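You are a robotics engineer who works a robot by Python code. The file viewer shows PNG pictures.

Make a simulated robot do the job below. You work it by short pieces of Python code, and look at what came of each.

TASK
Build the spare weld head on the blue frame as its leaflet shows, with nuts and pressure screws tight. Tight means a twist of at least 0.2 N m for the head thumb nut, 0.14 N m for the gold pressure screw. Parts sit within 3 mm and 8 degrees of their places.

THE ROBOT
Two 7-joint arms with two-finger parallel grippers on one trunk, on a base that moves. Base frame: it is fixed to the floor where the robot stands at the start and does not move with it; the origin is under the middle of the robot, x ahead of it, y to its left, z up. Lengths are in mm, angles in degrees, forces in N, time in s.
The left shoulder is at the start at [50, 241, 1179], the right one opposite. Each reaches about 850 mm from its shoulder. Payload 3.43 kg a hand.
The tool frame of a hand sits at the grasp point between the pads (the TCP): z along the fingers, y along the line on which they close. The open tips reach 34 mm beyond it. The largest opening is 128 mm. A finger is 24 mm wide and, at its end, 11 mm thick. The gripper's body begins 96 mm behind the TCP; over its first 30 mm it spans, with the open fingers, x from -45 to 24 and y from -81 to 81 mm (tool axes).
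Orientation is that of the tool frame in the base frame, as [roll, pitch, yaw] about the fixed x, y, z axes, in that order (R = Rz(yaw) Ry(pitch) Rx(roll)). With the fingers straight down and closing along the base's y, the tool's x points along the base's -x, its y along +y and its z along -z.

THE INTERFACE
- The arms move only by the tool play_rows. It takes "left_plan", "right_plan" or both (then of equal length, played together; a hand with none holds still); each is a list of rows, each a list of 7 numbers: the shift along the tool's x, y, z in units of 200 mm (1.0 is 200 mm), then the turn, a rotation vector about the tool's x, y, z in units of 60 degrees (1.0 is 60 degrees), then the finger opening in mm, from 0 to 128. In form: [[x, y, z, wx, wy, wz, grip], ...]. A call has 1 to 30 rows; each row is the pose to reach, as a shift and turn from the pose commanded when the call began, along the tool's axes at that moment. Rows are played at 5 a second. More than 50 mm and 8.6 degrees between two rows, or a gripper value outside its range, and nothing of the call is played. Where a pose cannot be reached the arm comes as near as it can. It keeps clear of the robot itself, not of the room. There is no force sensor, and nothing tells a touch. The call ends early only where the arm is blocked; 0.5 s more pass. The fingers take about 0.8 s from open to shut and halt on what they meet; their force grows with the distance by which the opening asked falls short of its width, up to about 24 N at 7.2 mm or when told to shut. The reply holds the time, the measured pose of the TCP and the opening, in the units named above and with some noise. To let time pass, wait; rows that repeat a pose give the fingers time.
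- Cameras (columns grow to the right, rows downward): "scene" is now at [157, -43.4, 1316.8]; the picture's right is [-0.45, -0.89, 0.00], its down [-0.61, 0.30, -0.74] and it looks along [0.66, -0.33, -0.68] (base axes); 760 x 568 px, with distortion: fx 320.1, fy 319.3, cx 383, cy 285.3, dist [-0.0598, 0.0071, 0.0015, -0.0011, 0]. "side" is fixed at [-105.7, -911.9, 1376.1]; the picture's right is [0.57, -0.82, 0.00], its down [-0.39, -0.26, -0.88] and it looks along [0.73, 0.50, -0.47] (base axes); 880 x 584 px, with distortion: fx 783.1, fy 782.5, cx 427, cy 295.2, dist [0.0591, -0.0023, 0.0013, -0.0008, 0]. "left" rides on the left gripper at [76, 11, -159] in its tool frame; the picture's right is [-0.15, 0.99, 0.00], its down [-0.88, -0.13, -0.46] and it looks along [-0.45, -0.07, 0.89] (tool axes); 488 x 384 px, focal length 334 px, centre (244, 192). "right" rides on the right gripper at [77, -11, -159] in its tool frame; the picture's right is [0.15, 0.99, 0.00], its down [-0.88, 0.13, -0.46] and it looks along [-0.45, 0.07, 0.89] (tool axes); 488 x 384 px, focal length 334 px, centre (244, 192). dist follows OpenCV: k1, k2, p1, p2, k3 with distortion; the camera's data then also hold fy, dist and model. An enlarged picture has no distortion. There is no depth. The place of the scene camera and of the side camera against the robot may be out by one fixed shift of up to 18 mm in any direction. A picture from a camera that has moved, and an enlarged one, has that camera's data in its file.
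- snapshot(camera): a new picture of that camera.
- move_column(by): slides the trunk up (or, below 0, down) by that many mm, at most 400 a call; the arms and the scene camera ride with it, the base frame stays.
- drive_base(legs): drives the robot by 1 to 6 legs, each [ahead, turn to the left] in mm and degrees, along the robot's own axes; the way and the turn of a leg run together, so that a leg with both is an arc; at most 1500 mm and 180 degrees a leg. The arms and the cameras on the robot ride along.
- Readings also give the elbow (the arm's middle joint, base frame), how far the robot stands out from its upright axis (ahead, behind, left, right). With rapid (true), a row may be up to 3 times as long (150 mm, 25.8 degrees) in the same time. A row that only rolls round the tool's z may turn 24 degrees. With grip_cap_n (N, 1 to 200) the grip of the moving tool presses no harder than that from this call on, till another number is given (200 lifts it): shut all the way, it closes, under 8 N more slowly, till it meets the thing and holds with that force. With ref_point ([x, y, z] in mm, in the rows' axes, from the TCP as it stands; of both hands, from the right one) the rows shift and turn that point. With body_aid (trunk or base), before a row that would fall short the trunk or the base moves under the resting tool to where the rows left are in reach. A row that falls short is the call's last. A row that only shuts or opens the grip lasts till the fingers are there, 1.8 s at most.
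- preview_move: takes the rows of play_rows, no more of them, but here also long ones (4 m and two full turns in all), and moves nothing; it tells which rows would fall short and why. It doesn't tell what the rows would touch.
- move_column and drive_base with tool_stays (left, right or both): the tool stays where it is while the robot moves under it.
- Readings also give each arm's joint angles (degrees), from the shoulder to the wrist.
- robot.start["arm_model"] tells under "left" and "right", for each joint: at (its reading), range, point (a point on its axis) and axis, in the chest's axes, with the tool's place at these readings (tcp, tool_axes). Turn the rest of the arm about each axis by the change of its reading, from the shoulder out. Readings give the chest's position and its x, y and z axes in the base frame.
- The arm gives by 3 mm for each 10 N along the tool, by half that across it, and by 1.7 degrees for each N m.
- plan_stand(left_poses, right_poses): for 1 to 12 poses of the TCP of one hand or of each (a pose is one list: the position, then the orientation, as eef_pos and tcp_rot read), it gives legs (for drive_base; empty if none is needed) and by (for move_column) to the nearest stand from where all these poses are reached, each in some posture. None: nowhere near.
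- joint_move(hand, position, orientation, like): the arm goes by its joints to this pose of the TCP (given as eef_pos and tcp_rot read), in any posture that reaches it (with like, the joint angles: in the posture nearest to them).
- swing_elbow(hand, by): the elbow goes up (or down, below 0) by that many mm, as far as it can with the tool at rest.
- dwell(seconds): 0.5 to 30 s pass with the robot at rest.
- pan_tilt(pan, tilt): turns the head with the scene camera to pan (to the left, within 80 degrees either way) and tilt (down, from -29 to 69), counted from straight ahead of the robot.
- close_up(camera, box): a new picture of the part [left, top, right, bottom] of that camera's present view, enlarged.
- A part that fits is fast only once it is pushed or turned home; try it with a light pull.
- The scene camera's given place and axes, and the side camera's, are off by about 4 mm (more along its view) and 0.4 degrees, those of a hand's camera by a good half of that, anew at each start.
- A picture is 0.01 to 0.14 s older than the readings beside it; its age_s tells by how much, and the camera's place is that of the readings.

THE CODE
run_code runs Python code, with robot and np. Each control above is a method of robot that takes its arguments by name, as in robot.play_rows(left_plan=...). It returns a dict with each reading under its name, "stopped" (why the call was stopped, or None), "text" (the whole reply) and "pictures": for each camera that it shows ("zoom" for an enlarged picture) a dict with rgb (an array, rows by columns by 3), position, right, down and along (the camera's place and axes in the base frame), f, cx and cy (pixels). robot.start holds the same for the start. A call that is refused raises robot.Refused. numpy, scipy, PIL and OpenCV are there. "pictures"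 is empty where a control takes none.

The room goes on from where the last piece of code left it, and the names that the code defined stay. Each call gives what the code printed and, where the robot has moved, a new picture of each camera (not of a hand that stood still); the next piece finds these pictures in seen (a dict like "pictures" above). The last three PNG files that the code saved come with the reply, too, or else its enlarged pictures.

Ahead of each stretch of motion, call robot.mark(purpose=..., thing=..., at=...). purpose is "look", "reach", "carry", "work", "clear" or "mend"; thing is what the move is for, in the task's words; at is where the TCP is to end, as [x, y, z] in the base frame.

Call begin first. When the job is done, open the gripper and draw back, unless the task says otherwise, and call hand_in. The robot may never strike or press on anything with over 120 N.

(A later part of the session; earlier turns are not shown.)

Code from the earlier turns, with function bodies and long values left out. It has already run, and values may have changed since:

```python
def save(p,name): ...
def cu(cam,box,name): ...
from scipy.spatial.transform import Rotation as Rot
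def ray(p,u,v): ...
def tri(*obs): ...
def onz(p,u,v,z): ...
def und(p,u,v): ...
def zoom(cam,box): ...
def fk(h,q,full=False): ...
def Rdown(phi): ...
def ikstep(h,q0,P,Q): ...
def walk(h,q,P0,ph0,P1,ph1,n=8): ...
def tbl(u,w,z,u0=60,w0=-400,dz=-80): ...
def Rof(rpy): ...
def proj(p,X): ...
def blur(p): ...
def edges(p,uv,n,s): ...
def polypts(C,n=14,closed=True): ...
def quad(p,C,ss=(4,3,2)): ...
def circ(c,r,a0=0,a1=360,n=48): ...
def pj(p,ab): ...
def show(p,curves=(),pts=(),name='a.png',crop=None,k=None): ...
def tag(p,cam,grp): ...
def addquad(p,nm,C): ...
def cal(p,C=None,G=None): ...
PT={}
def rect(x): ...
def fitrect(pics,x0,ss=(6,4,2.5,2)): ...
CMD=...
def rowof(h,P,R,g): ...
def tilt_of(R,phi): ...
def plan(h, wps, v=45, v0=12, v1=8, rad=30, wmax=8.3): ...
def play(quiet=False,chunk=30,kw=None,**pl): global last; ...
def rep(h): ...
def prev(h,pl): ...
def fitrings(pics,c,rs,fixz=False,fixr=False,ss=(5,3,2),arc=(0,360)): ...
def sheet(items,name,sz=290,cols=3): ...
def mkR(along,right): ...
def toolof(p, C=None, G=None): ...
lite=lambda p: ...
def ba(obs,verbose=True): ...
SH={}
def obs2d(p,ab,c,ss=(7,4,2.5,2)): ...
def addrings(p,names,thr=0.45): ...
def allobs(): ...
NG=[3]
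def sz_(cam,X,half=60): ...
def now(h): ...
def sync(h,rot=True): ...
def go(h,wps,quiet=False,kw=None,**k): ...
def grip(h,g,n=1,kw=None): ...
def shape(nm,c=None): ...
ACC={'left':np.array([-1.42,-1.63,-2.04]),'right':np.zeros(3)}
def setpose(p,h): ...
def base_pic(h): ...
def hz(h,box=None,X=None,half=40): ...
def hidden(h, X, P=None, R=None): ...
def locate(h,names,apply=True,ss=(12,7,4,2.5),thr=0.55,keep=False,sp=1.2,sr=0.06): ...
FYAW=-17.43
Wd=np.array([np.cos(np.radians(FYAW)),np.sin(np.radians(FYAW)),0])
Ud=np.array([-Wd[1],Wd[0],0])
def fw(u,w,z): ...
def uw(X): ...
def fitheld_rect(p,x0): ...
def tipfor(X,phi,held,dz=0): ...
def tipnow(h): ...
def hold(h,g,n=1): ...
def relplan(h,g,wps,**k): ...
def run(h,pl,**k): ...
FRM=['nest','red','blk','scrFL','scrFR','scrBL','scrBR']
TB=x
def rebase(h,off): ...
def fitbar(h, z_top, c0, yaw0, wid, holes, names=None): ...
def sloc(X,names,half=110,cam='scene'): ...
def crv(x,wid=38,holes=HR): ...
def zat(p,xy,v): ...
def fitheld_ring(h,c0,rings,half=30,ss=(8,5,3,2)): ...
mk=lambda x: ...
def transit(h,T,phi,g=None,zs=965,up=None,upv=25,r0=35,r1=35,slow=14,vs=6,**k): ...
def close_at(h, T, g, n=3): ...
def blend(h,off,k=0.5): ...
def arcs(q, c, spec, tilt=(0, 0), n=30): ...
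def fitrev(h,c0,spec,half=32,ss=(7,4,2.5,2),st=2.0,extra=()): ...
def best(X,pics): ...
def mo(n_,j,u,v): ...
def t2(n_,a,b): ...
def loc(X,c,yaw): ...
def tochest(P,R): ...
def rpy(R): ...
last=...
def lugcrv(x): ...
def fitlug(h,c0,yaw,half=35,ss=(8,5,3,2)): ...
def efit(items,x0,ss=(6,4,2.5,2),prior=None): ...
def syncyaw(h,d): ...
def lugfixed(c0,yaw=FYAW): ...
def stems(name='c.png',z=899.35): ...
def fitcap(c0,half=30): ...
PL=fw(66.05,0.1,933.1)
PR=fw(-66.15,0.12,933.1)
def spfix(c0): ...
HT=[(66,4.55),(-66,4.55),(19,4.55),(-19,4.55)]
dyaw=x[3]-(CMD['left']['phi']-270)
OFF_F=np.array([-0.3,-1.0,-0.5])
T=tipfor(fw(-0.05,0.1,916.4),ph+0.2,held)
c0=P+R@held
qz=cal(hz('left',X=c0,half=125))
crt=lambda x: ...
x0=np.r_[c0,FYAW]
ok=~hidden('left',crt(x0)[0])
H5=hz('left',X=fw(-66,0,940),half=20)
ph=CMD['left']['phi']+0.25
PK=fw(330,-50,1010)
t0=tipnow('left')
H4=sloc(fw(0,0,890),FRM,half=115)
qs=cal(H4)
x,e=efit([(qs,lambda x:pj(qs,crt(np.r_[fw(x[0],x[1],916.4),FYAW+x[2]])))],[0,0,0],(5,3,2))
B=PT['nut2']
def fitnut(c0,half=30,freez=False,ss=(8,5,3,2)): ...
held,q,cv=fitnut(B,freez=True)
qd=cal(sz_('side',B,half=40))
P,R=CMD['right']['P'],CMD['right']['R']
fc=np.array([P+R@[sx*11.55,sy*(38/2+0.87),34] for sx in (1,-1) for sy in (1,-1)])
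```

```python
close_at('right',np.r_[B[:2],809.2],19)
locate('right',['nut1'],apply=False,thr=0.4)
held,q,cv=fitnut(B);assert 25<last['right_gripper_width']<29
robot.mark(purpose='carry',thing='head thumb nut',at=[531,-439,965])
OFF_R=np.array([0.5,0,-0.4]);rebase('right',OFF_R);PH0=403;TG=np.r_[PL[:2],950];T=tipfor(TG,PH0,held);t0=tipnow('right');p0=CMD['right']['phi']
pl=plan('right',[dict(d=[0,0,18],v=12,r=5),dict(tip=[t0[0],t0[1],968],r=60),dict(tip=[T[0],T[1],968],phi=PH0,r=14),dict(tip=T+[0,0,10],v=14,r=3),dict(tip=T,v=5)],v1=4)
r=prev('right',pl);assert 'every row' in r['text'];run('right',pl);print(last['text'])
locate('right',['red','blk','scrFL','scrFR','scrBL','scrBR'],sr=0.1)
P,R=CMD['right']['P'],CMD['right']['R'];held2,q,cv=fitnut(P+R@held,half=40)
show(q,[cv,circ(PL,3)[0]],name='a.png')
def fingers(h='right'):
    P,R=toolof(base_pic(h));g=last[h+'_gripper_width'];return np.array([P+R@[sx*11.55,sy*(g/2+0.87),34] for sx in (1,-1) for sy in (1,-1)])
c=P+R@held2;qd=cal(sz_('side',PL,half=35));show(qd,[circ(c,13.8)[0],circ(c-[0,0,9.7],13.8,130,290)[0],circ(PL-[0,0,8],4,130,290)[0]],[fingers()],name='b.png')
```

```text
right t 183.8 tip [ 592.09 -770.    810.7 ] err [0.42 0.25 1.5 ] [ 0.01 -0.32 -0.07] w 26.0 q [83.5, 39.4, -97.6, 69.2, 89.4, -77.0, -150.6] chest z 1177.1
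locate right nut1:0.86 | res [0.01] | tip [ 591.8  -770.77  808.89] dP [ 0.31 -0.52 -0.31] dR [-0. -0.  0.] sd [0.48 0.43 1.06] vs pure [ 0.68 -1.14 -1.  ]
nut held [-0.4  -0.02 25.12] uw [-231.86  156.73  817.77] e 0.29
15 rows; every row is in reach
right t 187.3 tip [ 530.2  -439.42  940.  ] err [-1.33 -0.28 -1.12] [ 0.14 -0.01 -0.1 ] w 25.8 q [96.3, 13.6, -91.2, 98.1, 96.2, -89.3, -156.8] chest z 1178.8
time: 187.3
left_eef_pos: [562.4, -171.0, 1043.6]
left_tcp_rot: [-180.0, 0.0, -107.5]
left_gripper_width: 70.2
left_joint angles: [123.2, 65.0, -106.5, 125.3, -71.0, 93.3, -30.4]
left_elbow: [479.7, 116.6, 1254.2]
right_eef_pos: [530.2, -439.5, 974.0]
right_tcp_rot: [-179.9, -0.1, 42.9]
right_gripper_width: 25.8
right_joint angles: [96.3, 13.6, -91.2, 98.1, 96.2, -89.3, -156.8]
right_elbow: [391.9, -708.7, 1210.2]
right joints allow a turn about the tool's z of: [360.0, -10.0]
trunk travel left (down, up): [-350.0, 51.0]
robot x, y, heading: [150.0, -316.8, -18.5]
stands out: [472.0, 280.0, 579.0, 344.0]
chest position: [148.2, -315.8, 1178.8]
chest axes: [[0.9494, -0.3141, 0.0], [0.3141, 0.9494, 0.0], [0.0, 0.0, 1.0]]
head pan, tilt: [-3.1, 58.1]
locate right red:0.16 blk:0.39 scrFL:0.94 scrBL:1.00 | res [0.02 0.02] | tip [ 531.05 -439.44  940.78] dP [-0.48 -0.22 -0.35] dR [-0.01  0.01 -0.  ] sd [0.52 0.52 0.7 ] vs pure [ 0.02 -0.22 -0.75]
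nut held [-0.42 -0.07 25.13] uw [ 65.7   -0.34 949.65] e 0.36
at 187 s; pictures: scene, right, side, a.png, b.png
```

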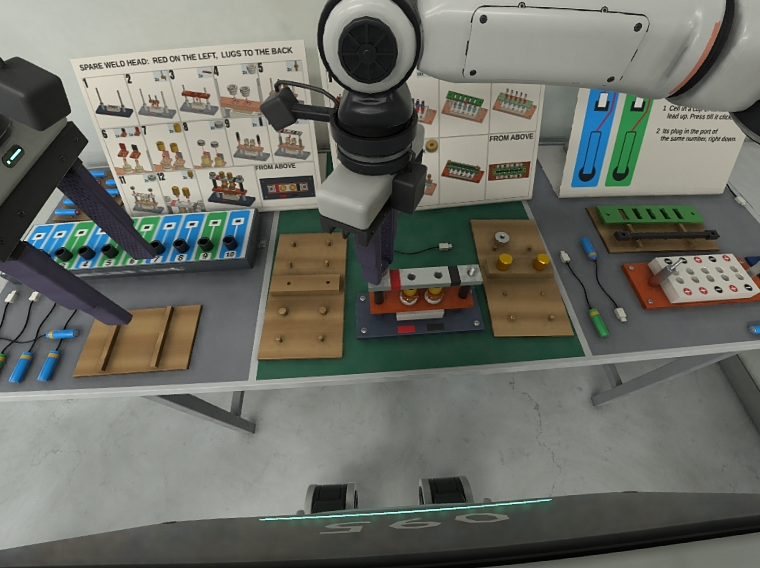

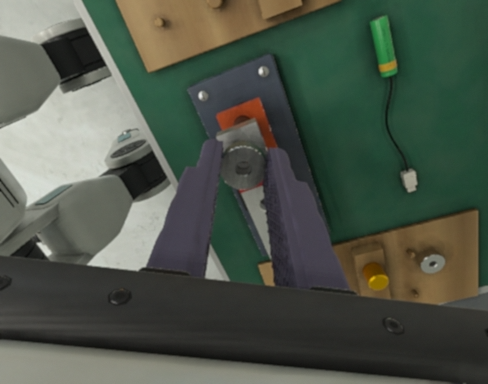

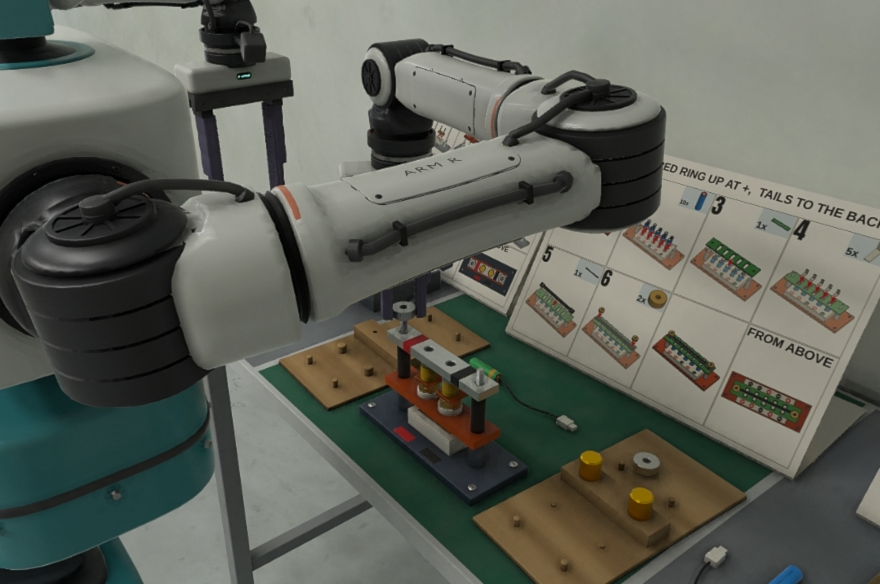

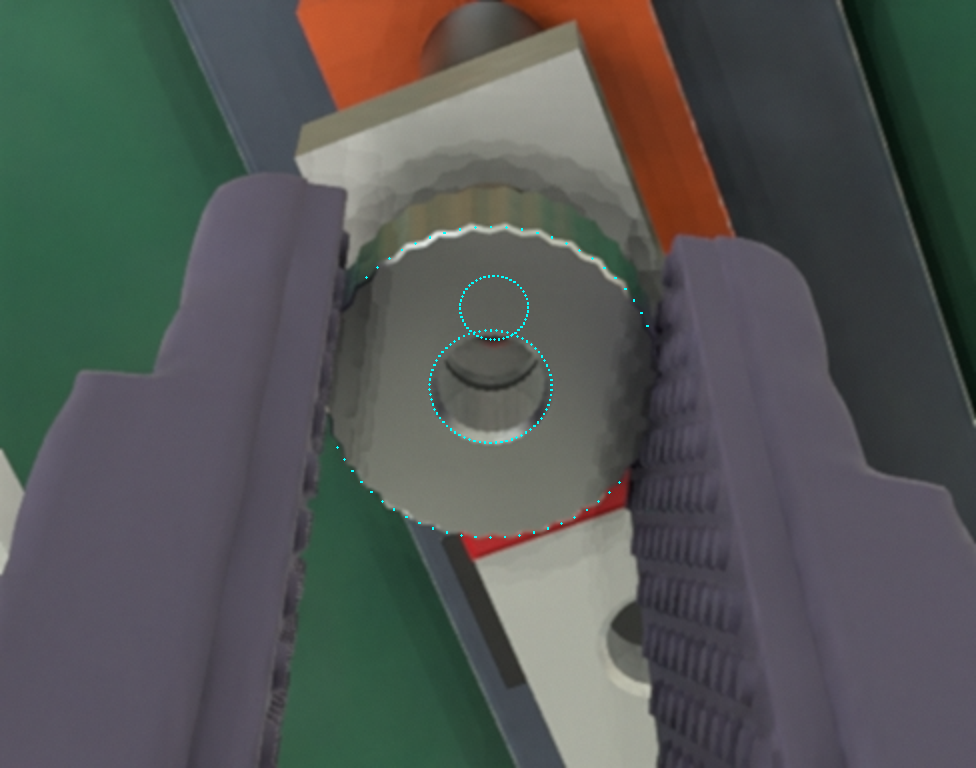

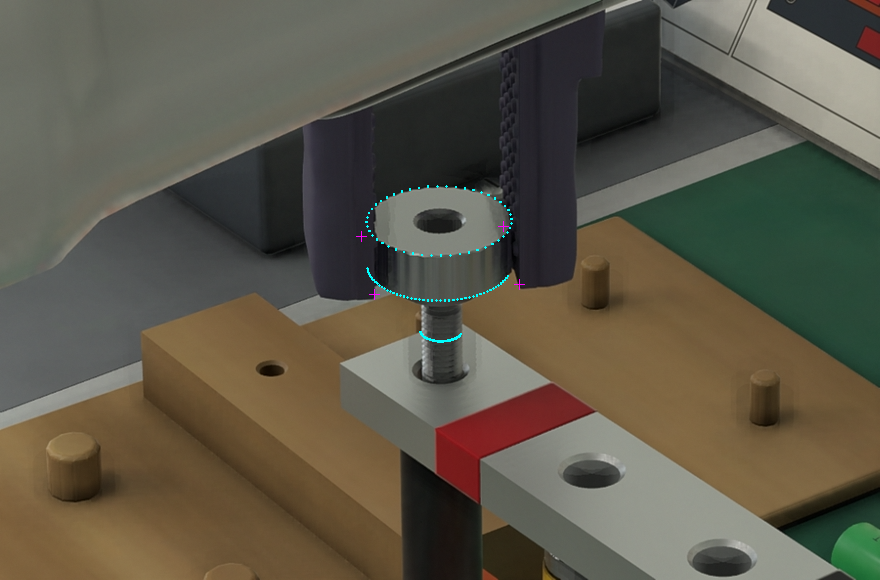

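```python
def nutside(c0,name='b.png',ss=(8,5,3,2),useh=True):
    qd=cal(sz_('side',np.r_[c0[:2],930],half=35));az=np.degrees(np.arctan2(*(qd['position']-c0)[[1,0]]))
    def f(x):
        ab=[circ(x,13.8,n=70),circ(x,5.0,n=50),circ(x-[0,0,9.7],13.8,az-70,az+70,n=30)]
        return np.concatenate([a for a,b in ab]),np.concatenate([b for a,b in ab])
    P,R=toolof(base_pic('right'));g=last['right_gripper_width']/2;a=f(c0)[0];o=(qd['position']-P)@R;xx=(a-P)@R
    d=o-xx;d/=np.linalg.norm(d,axis=1)[:,None];qq=xx[:,None]+d[:,None]*np.linspace(0,90,90)[None,:,None];ay=np.abs(qq[...,1])
    ok=~((np.abs(qq[...,0])<13)&(ay>g-0.5)&(ay<g+13)&(qq[...,2]<35)).any(1)
    n=np.cross(qd['position']-c0,[0,0,1]);n/=np.linalg.norm(n)
    g_=lambda y:c0+n*y[0]+[0,0,y[1]]
    y,e=efit([(qd,lambda y:(proj(qd,f(g_(y))[0][ok]),proj(qd,f(g_(y))[1][ok])))],[0,0],ss)
    print('side: nut top z',round(g_(y)[2],2),'lateral',round(y[0],2),'e',round(e,2),'seen',ok.mean().round(2))
    if name: show(qd,[f(g_(y))[0][ok]],[fingers()],name=name,crop=(240,120,640,420))
    return g_(y)[2]
robot.mark(purpose='work',thing='head thumb nut',at=[531,-439,966])
blend('right',OFF_R,0.3);T=tipfor(np.r_[PL[:2],943.8],PH0,held2)
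go('right',[dict(tip=T+[0,0,4.2],v=1.8,r=0.5),dict(tip=T,v=1.6)],v0=1.8,v1=1.5)
locate('right',['scrFL','scrBL','screw1','nut1'],sr=0.1,apply=False)
P,R=toolof(base_pic('right'));h3,q,cv=fitnut(P+R@held2,half=40);show(q,[cv],name='a.png')
z=nutside(np.r_[PL[:2],944.5],ss=(12,7,4,2))
```

```text
right t 188.4 tip [ 532.2  -439.82  934.4 ] err [ 0.63 -0.66 -0.53] [ 0.14 -0.01 -0.1 ] w 25.8 q [95.7, 13.5, -91.6, 98.0, 95.5, -88.9, -156.9] chest z 1178.8
locate right scrFL:0.94 scrBL:1.00 nut1:0.82 | res [0.03 0.02 0.  ] | tip [ 531.96 -439.63  934.45] dP [ 0.37 -0.38 -0.47] dR [-0.01 -0.02  0.  ] sd [0.51 0.37 0.46] vs pure [ 0.54 -0.53 -1.12]
nut held [-0.43 -0.07 25.13] uw [ 65.8    0.57 943.33] e 0.41
side: nut top z 943.47 lateral -0.59 e 0.38 seen 0.81
at 188 s; pictures: scene, right, side, a.png, b.png
```

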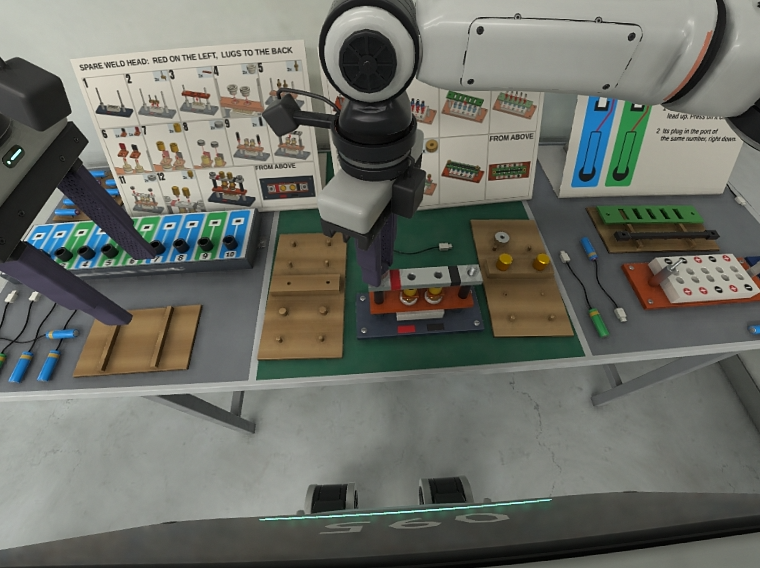

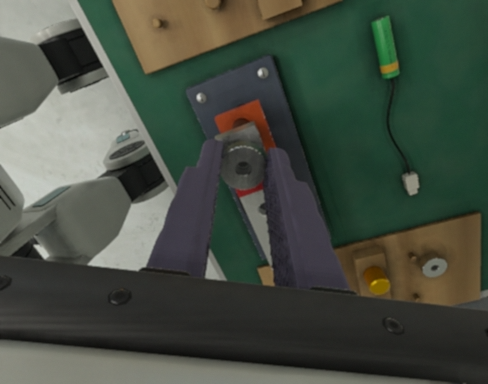

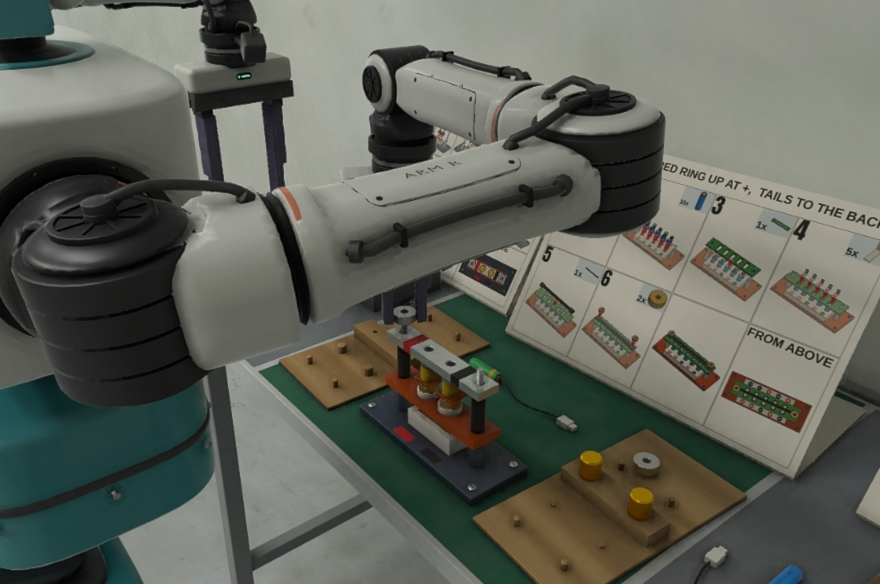

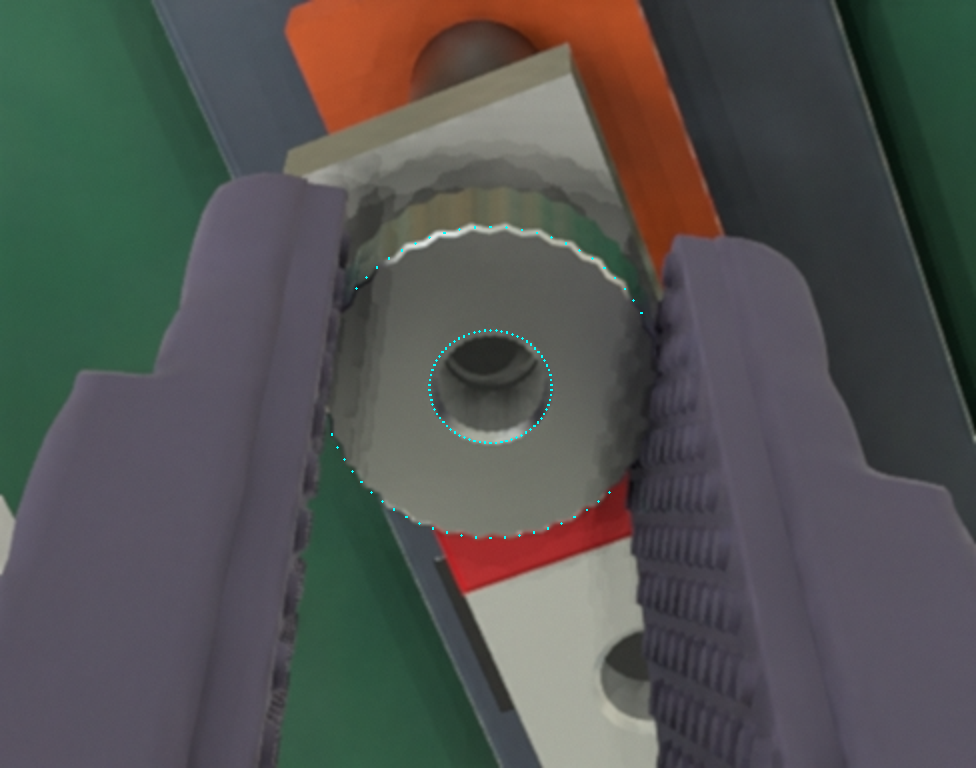

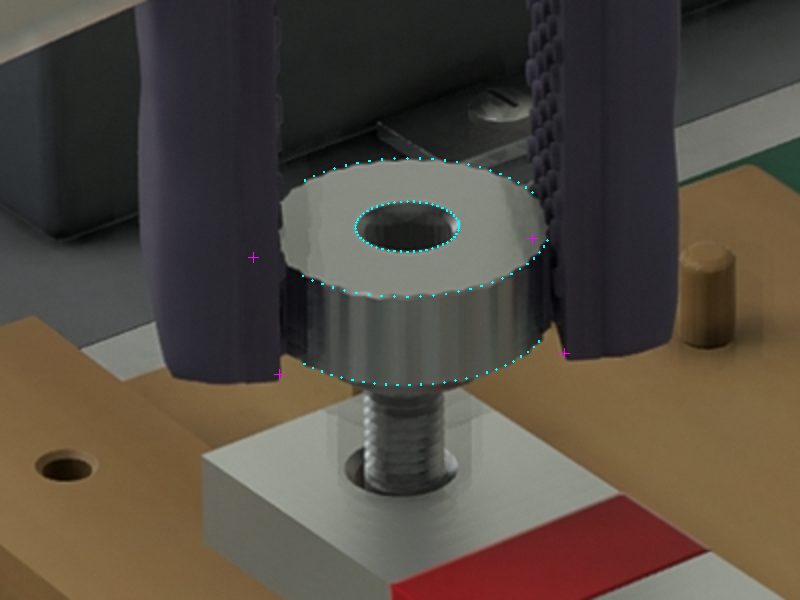

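```python
zc=943.45;d0=-Wd*0.35+Ud*0.2
for i in range(4):
    go('right',[dict(d=d0+[0,0,-2.5],v=1.3)],v0=1.3,v1=1.3,quiet=True);d0=np.zeros(3);zc-=2.5
    z=nutside(np.r_[PL[:2],zc+0.5],ss=(12,7,4,2));print('aim',zc,'is',z)
    if z-zc>0.8: break
locate('right',['scrFL','scrBL','screw1','nut1'],sr=0.1,apply=False)
P,R=toolof(base_pic('right'));h3,q,cv=fitnut(P+R@held2,half=40);show(q,[cv],name='a.png')
```

```text
side: nut top z 941.42 lateral -0.63 e 0.42 seen 0.81
aim 940.95 is 941.4233728523344
side: nut top z 938.92 lateral -0.57 e 0.43 seen 0.81
aim 938.45 is 938.9231155957485
side: nut top z 936.23 lateral -0.4 e 0.38 seen 0.81
aim 935.95 is 936.2343578505831
side: nut top z 935.13 lateral -0.04 e 0.3 seen 0.81
aim 933.45 is 935.1318608525561
locate right scrFL:0.92 scrBL:0.96 nut1:0.74 | res [0.02 0.01 0.01] | tip [ 531.46 -439.23  926.26] dP [ 0.15 -0.26  1.34] dR [-0.05 -0.01 -0.  ] sd [0.5  0.36 0.46] vs pure [ 0.32 -0.41  0.69]
nut held [-0.38 -0.09 25.13] uw [ 66.07  -0.02 935.13] e 0.41
at 191 s; pictures: scene, right, side, b.png, a.png
```

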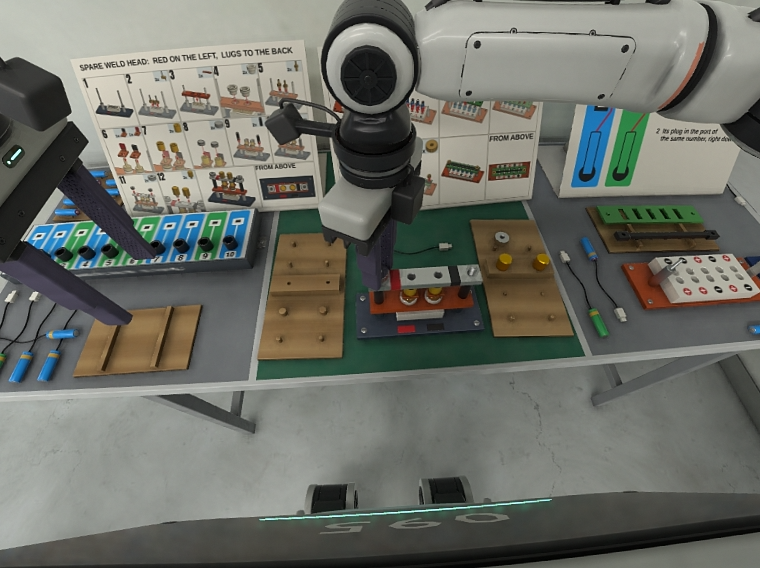

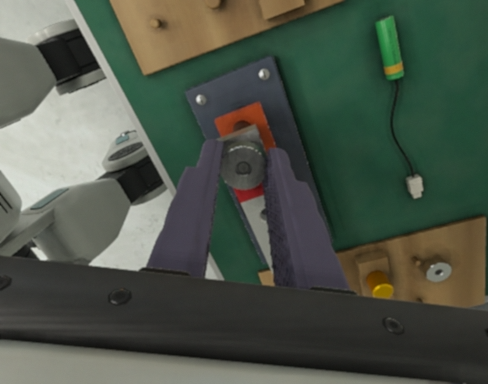

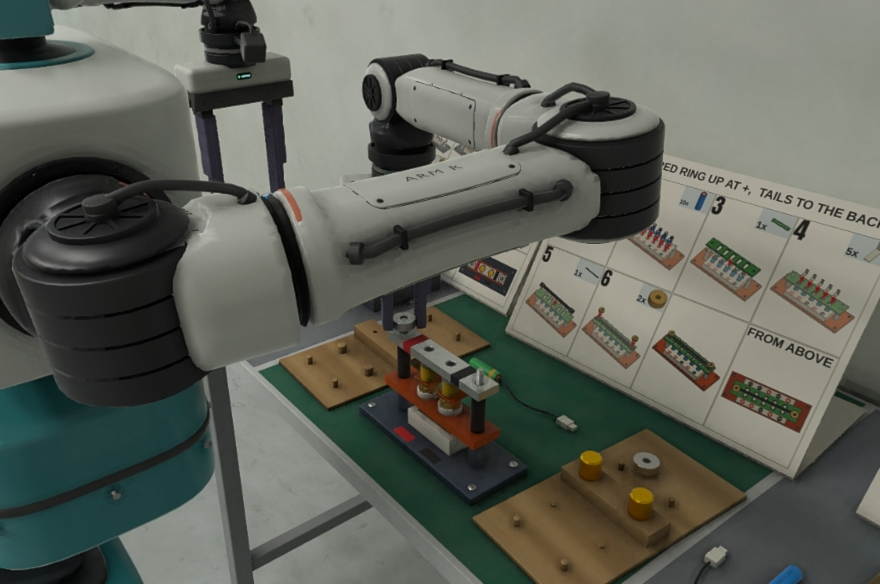

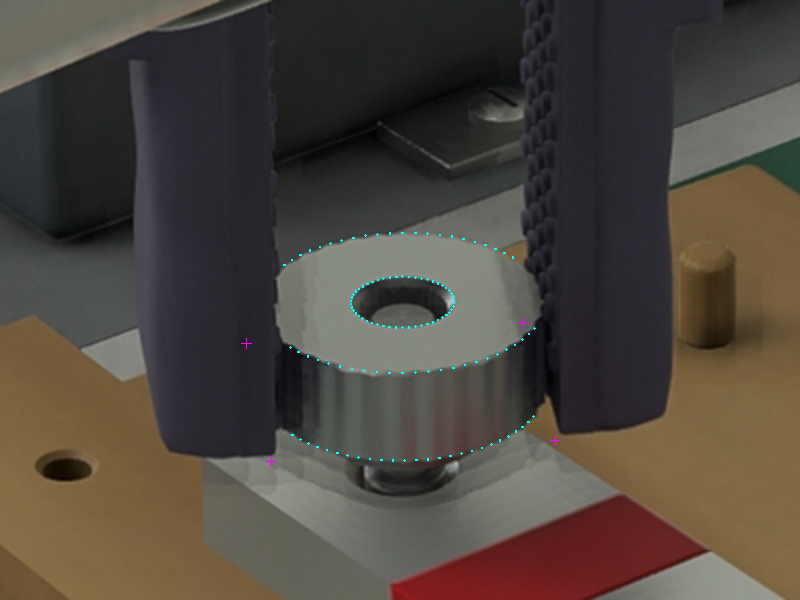

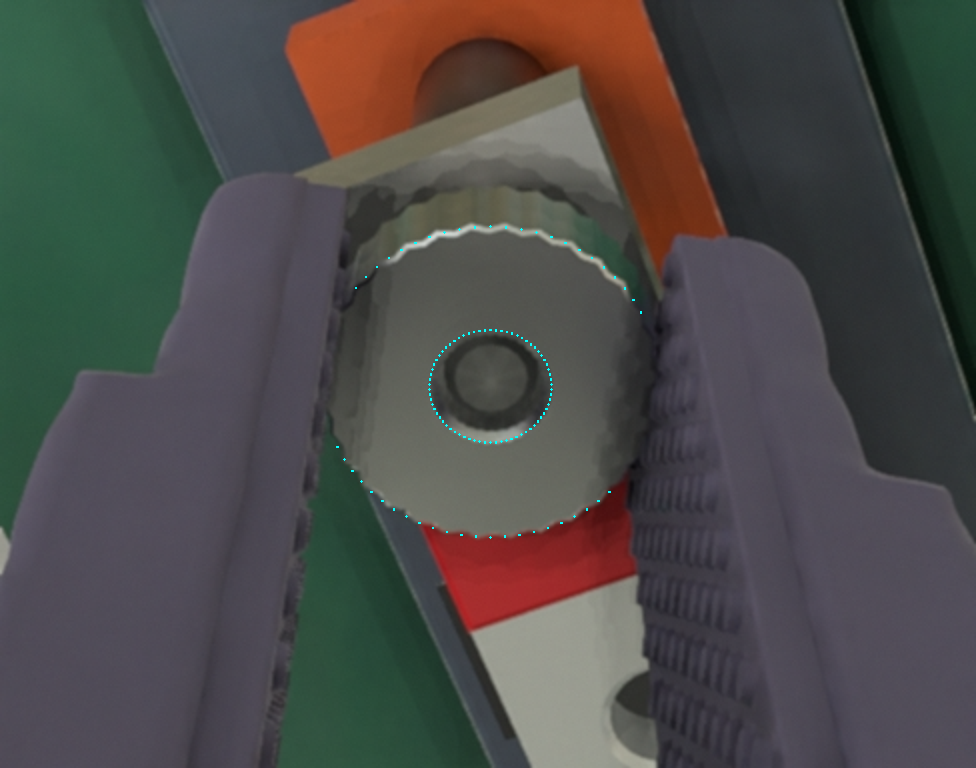

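```python
def roll(h,deg,g=None,dz=0.,step=24.,kw=None,quiet=False,pre=None):
    # deg>0: clockwise seen from above; dz>0: down
    global last
    c=CMD[h];g=c['g'] if g is None else g;n=int(np.ceil(abs(deg)/step-1e-6));NG[0]+=1
    rows=[[0,0,dz/200*(i/n),0,0,deg/60*(i/n),float(g)] for i in range(1,n+1)]
    last=robot.play_rows(**{h+'_plan':rows},**(kw or {}))
    c['P']=c['P']+c['R'][:,2]*dz;c['R']=c['R']@Rot.from_euler('z',deg,degrees=True).as_matrix();c['phi']-=deg;c['g']=g
    if last['stopped']: print('STOPPED',last['stopped']);print(last['text'])
    if not quiet: rep(h)
try:
    roll('right',312,dz=0.8,step=23.99+0.01)
except robot.Refused as e:
    print('refused',e);roll('right',312)
z=nutside(np.r_[PL[:2],933.5],ss=(12,7,4,2))
locate('right',['scrFL','scrBL','red','blk'],sr=0.15,apply=False)
P,R=toolof(base_pic('right'));h3,q,cv=fitnut(P+R@held2,half=40);show(q,[cv],name='a.png')
```

```text
right t 194.1 tip [ 530.74 -439.24  925.1 ] err [-0.5  -0.36  0.97] [ 0.1  0.1 -0.1] w 25.8 q [107.5, 11.6, -105.9, 98.1, 105.8, -75.8, 153.0] chest z 1177.9
side: nut top z 934.16 lateral -0.01 e 0.59 seen 0.32
locate right scrFL:0.96 scrBL:1.00 red:1.00 blk:1.00 | res [0.02 0.03 0.03 0.01] | tip [ 531.24 -439.06  925.21] dP [-0.06 -0.1   1.09] dR [-0.03 -0.   -0.05] sd [0.66 0.6  0.44] vs pure [ 0.1  -0.25  0.44]
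nut held [-0.36 -0.1  25.13] uw [ 66.08   0.01 934.08] e 0.48
at 194 s; pictures: scene, right, side, b.png, a.png
```

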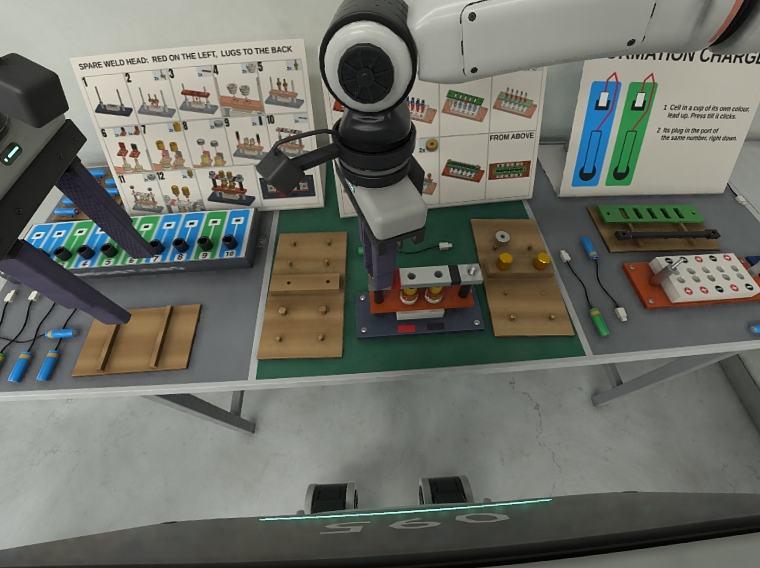

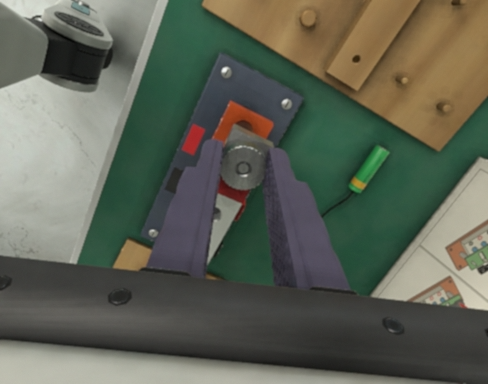

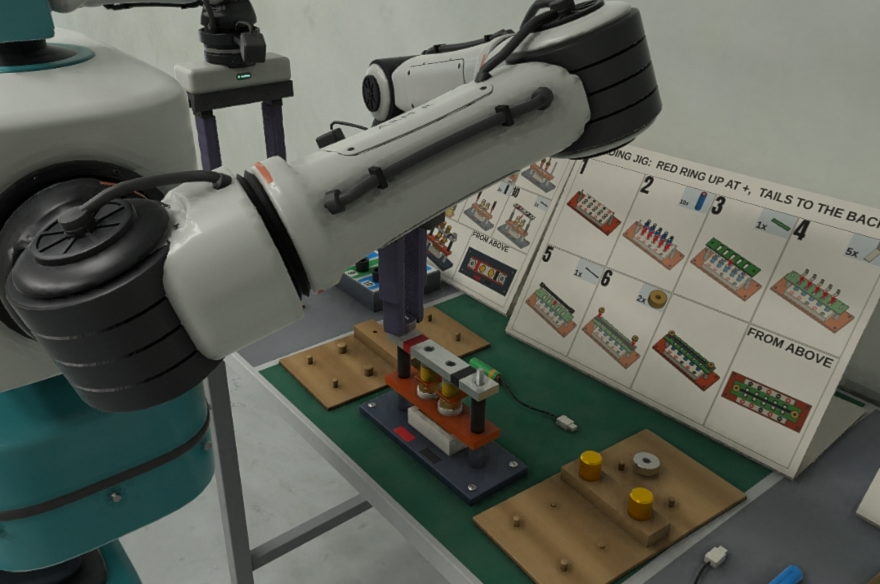

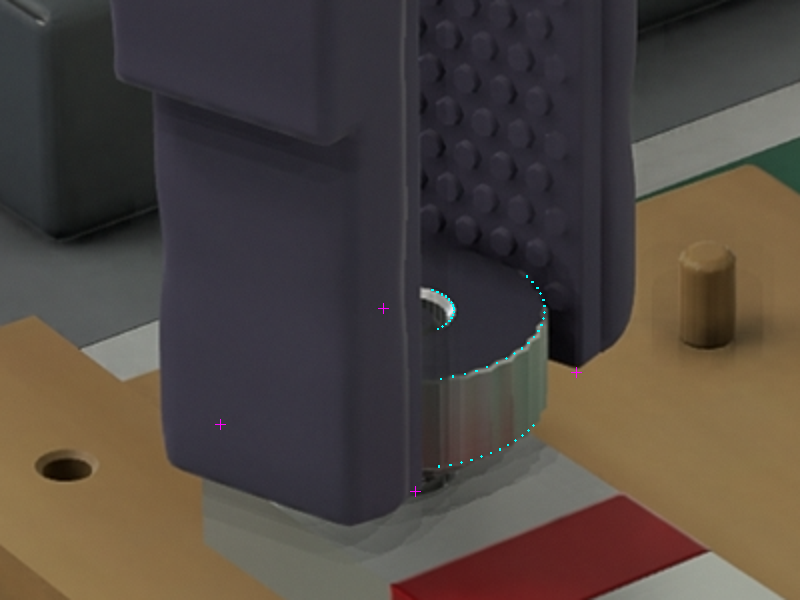

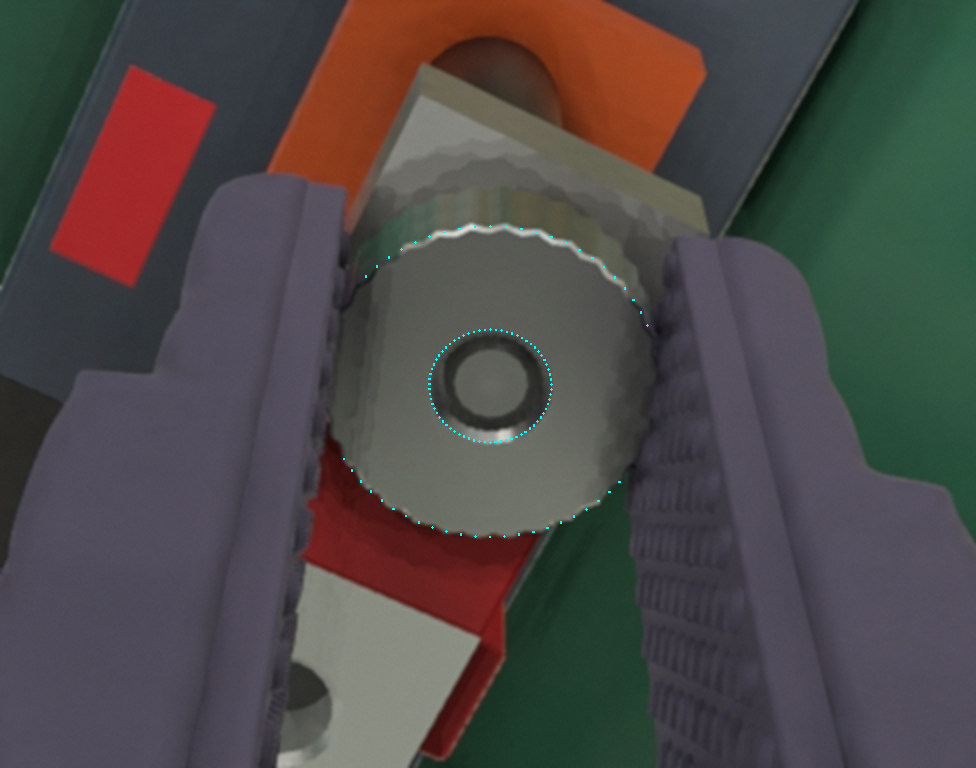

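```python
def groll(h,g,deg,dz=0.,shift=None,step=24.,quiet=True,kw=None):
    # change the grip, then roll (deg>0 clockwise from above, dz>0 down); shift: base-frame, spread over the roll
    global last
    c=CMD[h];n=int(np.ceil(abs(deg)/step-1e-6));NG[0]+=1
    s=np.array([0,0,dz],float)+(c['R'].T@shift if shift is not None else 0)
    rows=([[0,0,0,0,0,0,float(g)]] if g!=c['g'] else [])+[[*(s/200*(i/n)),0,0,deg/60*(i/n),float(g)] for i in range(1,n+1)]
    last=robot.play_rows(**{h+'_plan':rows},**(kw or {}))
    c['P']=c['P']+c['R']@s;c['R']=c['R']@Rot.from_euler('z',deg,degrees=True).as_matrix();c['phi']-=deg;c['g']=g
    if last['stopped']: print('STOPPED',last['stopped']);print(last['text'])
    if not quiet: rep(h)
def lag():
    R=Rof(last['right_tcp_rot']);return round(float(np.degrees(Rot.from_matrix(R@CMD['right']['R'].T).as_rotvec())[2]),2)
PITCH=1.25;zn=934.1
for k in range(2):
    groll('right',35,-312,dz=-0.8 if k==0 else 0)
    zn=nutside(np.r_[PL[:2],zn]);locate('right',['scrFL','scrBL','nut1'],sr=0.1,apply=False)
    groll('right',19,312,dz=312/360*PITCH,quiet=False);zn-=312/360*PITCH;print('lag',lag())
groll('right',35,-312)
zn=nutside(np.r_[PL[:2],zn]);locate('right',['scrFL','scrBL','nut1'],sr=0.1,apply=False);rep('right')
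```

```text
side: nut top z 934.04 lateral -0.04 e 0.42 seen 1.0
locate right scrFL:0.92 scrBL:0.98 nut1:0.77 | res [0.09 0.15 0.04] | tip [ 531.81 -439.04  926.69] dP [ 0.5  -0.02  1.76] dR [-0.13 -0.03  0.1 ] sd [0.5  0.38 0.47] vs pure [ 0.66 -0.17  1.12]
right t 201.5 tip [ 531.4  -438.28  924.3 ] err [0.1  0.54 0.46] [ 0.2  0.  -0.3] w 26.9 q [106.5, 11.7, -105.6, 98.3, 104.8, -75.9, 153.5] chest z 1181.0
lag -0.3
side: nut top z 932.97 lateral -0.04 e 0.4 seen 1.0
locate right scrFL:0.94 scrBL:0.98 nut1:0.80 | res [0.09 0.19 0.05] | tip [ 531.69 -439.37  925.04] dP [ 0.37 -0.36  1.2 ] dR [-0.11 -0.02  0.16] sd [0.5  0.38 0.47] vs pure [ 0.54 -0.52  0.55]
right t 208.9 tip [ 531.46 -438.66  923.8 ] err [0.1  0.34 1.04] [-0.1 -0.1  0.1] w 27.3 q [106.1, 11.5, -105.2, 98.3, 104.2, -76.6, 153.6] chest z 1179.0
lag 0.1
side: nut top z 931.87 lateral -0.04 e 0.41 seen 1.0
locate right scrFL:0.94 scrBL:0.98 nut1:0.77 | res [0.06 0.14 0.05] | tip [ 531.53 -439.12  923.87] dP [ 0.22 -0.13  1.11] dR [-0.08 -0.01  0.18] sd [0.5  0.37 0.47] vs pure [ 0.39 -0.28  0.46]
right t 212.6 tip [ 531.58 -438.6   923.9 ] err [0.2  0.34 1.14] [-0.   -0.14 -0.  ] w 35.2 q [95.1, 13.3, -92.5, 98.3, 94.6, -88.0, -156.7] chest z 1177.2
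at 213 s; pictures: scene, right, side, b.png
```

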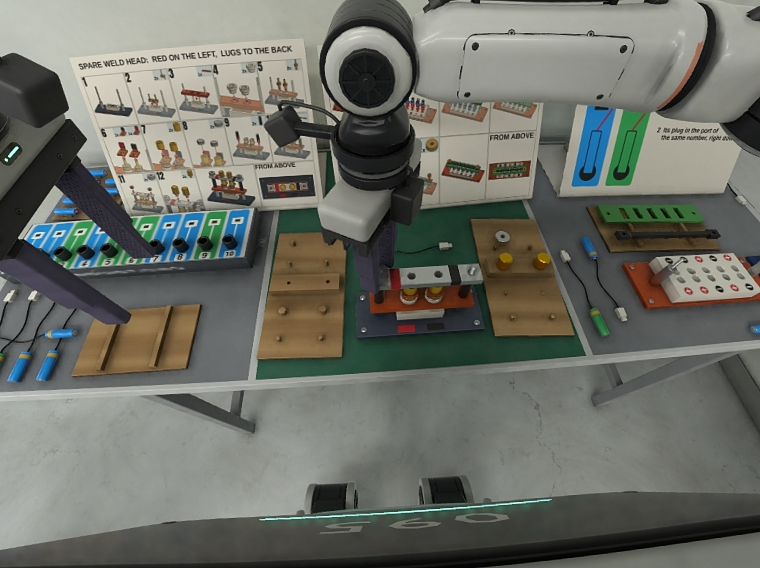

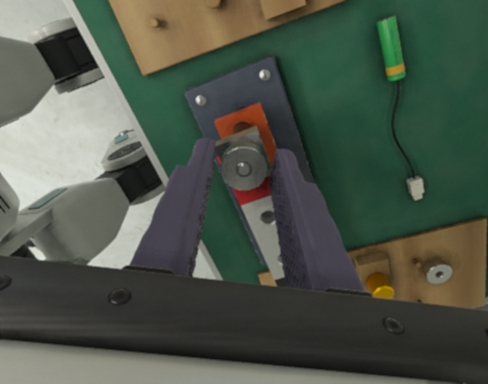

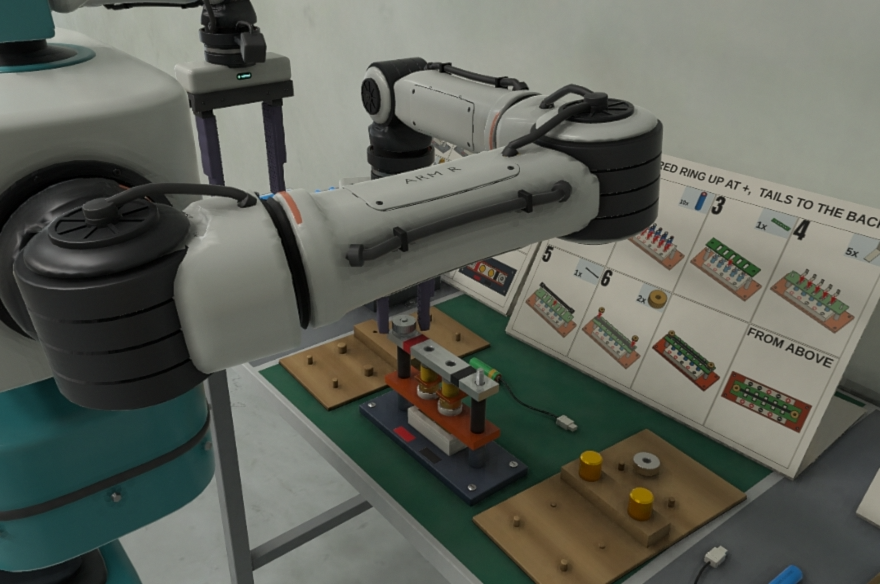

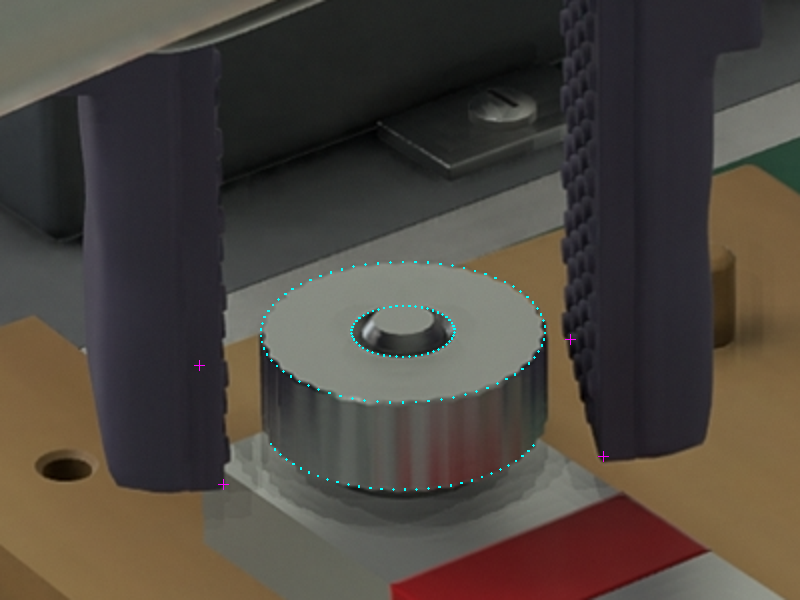

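```python
robot.mark(purpose='work',thing='head thumb nut',at=[float(v) for v in CMD['right']['P']-[0,0,1.6]])
groll('right',19,312,dz=1.08);print('lag',lag(),'w',last['right_gripper_width']);rep('right')
groll('right',35,-312);rep('right')
z=nutside(np.r_[PL[:2],930.8])
```

```text
lag -0.0 w 25.9
right t 216.3 tip [ 531.66 -438.74  923.  ] err [0.3  0.14 1.32] [ 0.1 -0.1 -0. ] w 25.9 q [105.7, 11.9, -104.8, 98.4, 103.9, -76.6, 153.6] chest z 1179.3
right t 219.9 tip [ 530.9  -439.38  921.6 ] err [-0.4  -0.36 -0.08] [-0.14  0.    0.2 ] w 35.0 q [95.2, 13.4, -92.8, 98.3, 94.7, -87.8, -156.8] chest z 1175.2
side: nut top z 930.76 lateral -0.05 e 0.41 seen 1.0
at 220 s; pictures: scene, side, b.png
```

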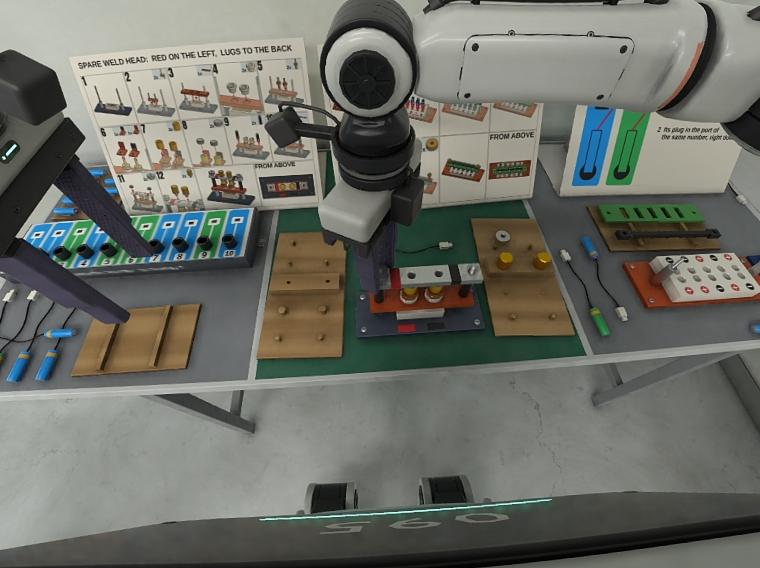

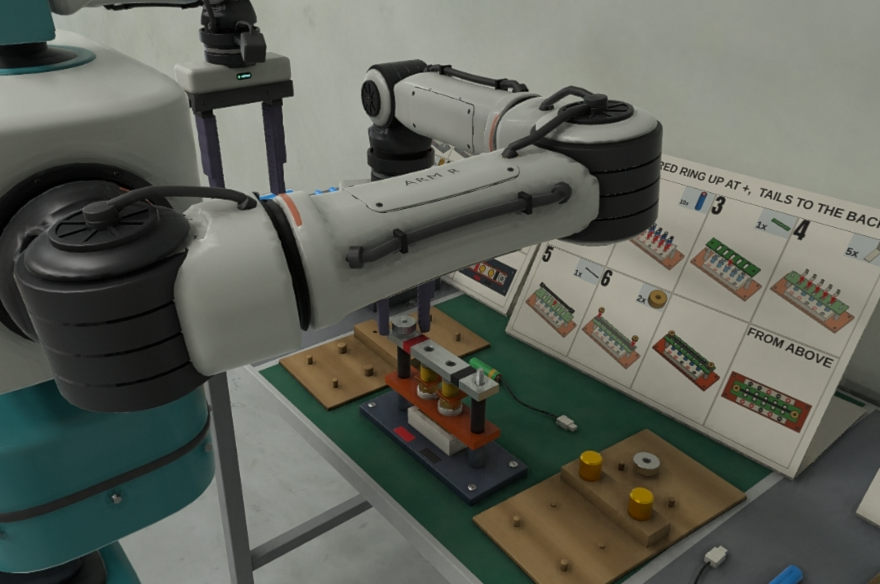

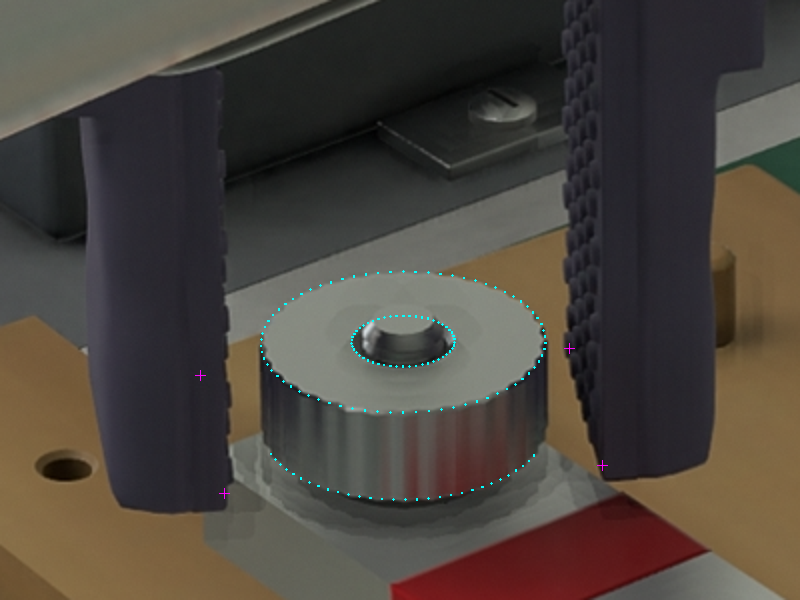

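```python
def lagn(n=6):
    v=[]
    for i in range(n):
        P,R=toolof(base_pic('right'));v.append(np.degrees(Rot.from_matrix(R@CMD['right']['R'].T).as_rotvec())[2])
    return round(float(np.mean(v)),2),round(float(np.std(v)),2)
print('open',lagn())
groll('right',19,120,dz=0.42);print('lag',lag(),lagn(),'w',last['right_gripper_width']);rep('right')
```

```text
open (0.0, 0.0)
lag -0.1 (0.0, 0.0) w 26.9
right t 222.0 tip [ 531.11 -439.58  921.1 ] err [ 0.   -0.66 -0.16] [ 0.03  0.31 -0.1 ] w 26.9 q [97.0, 13.3, -95.0, 98.0, 96.5, -85.8, -36.9] chest z 1175.3
at 222 s; pictures: scene, right, side
```

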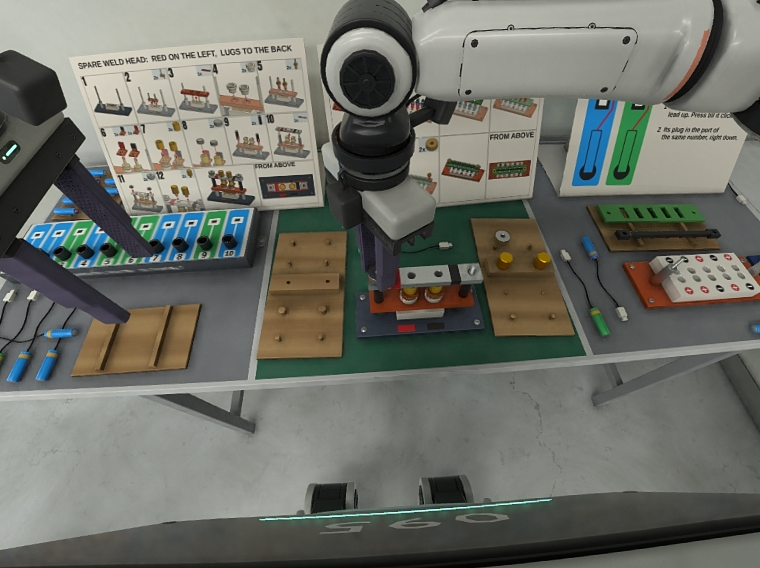

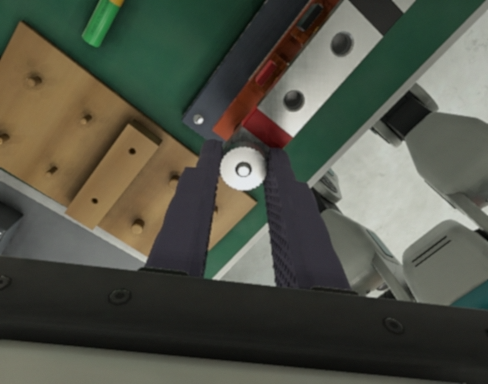

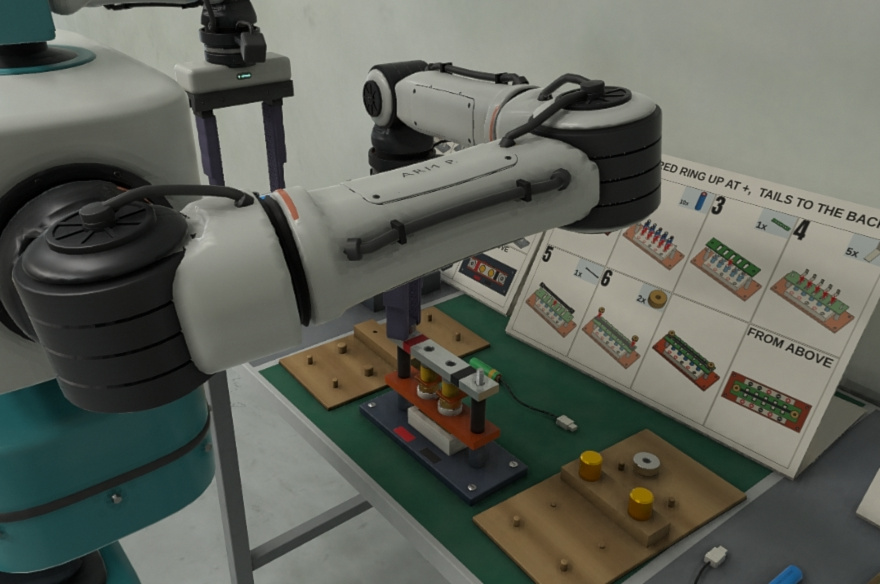

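```python
s=robot.snapshot(camera='right');print([k for k in s.keys()])
c0=np.r_[PL[:2],930.35]
held,q,cv=fitnut(c0,half=22)
show(q,[cv],[],name='a.png')
```

```text
['stopped', 'text', 'taken', 'pictures']
nut held [-0.61  0.06 24.91] uw [ 67.08  -0.35 930.35] e 0.45
at 222 s; pictures: a.png
```

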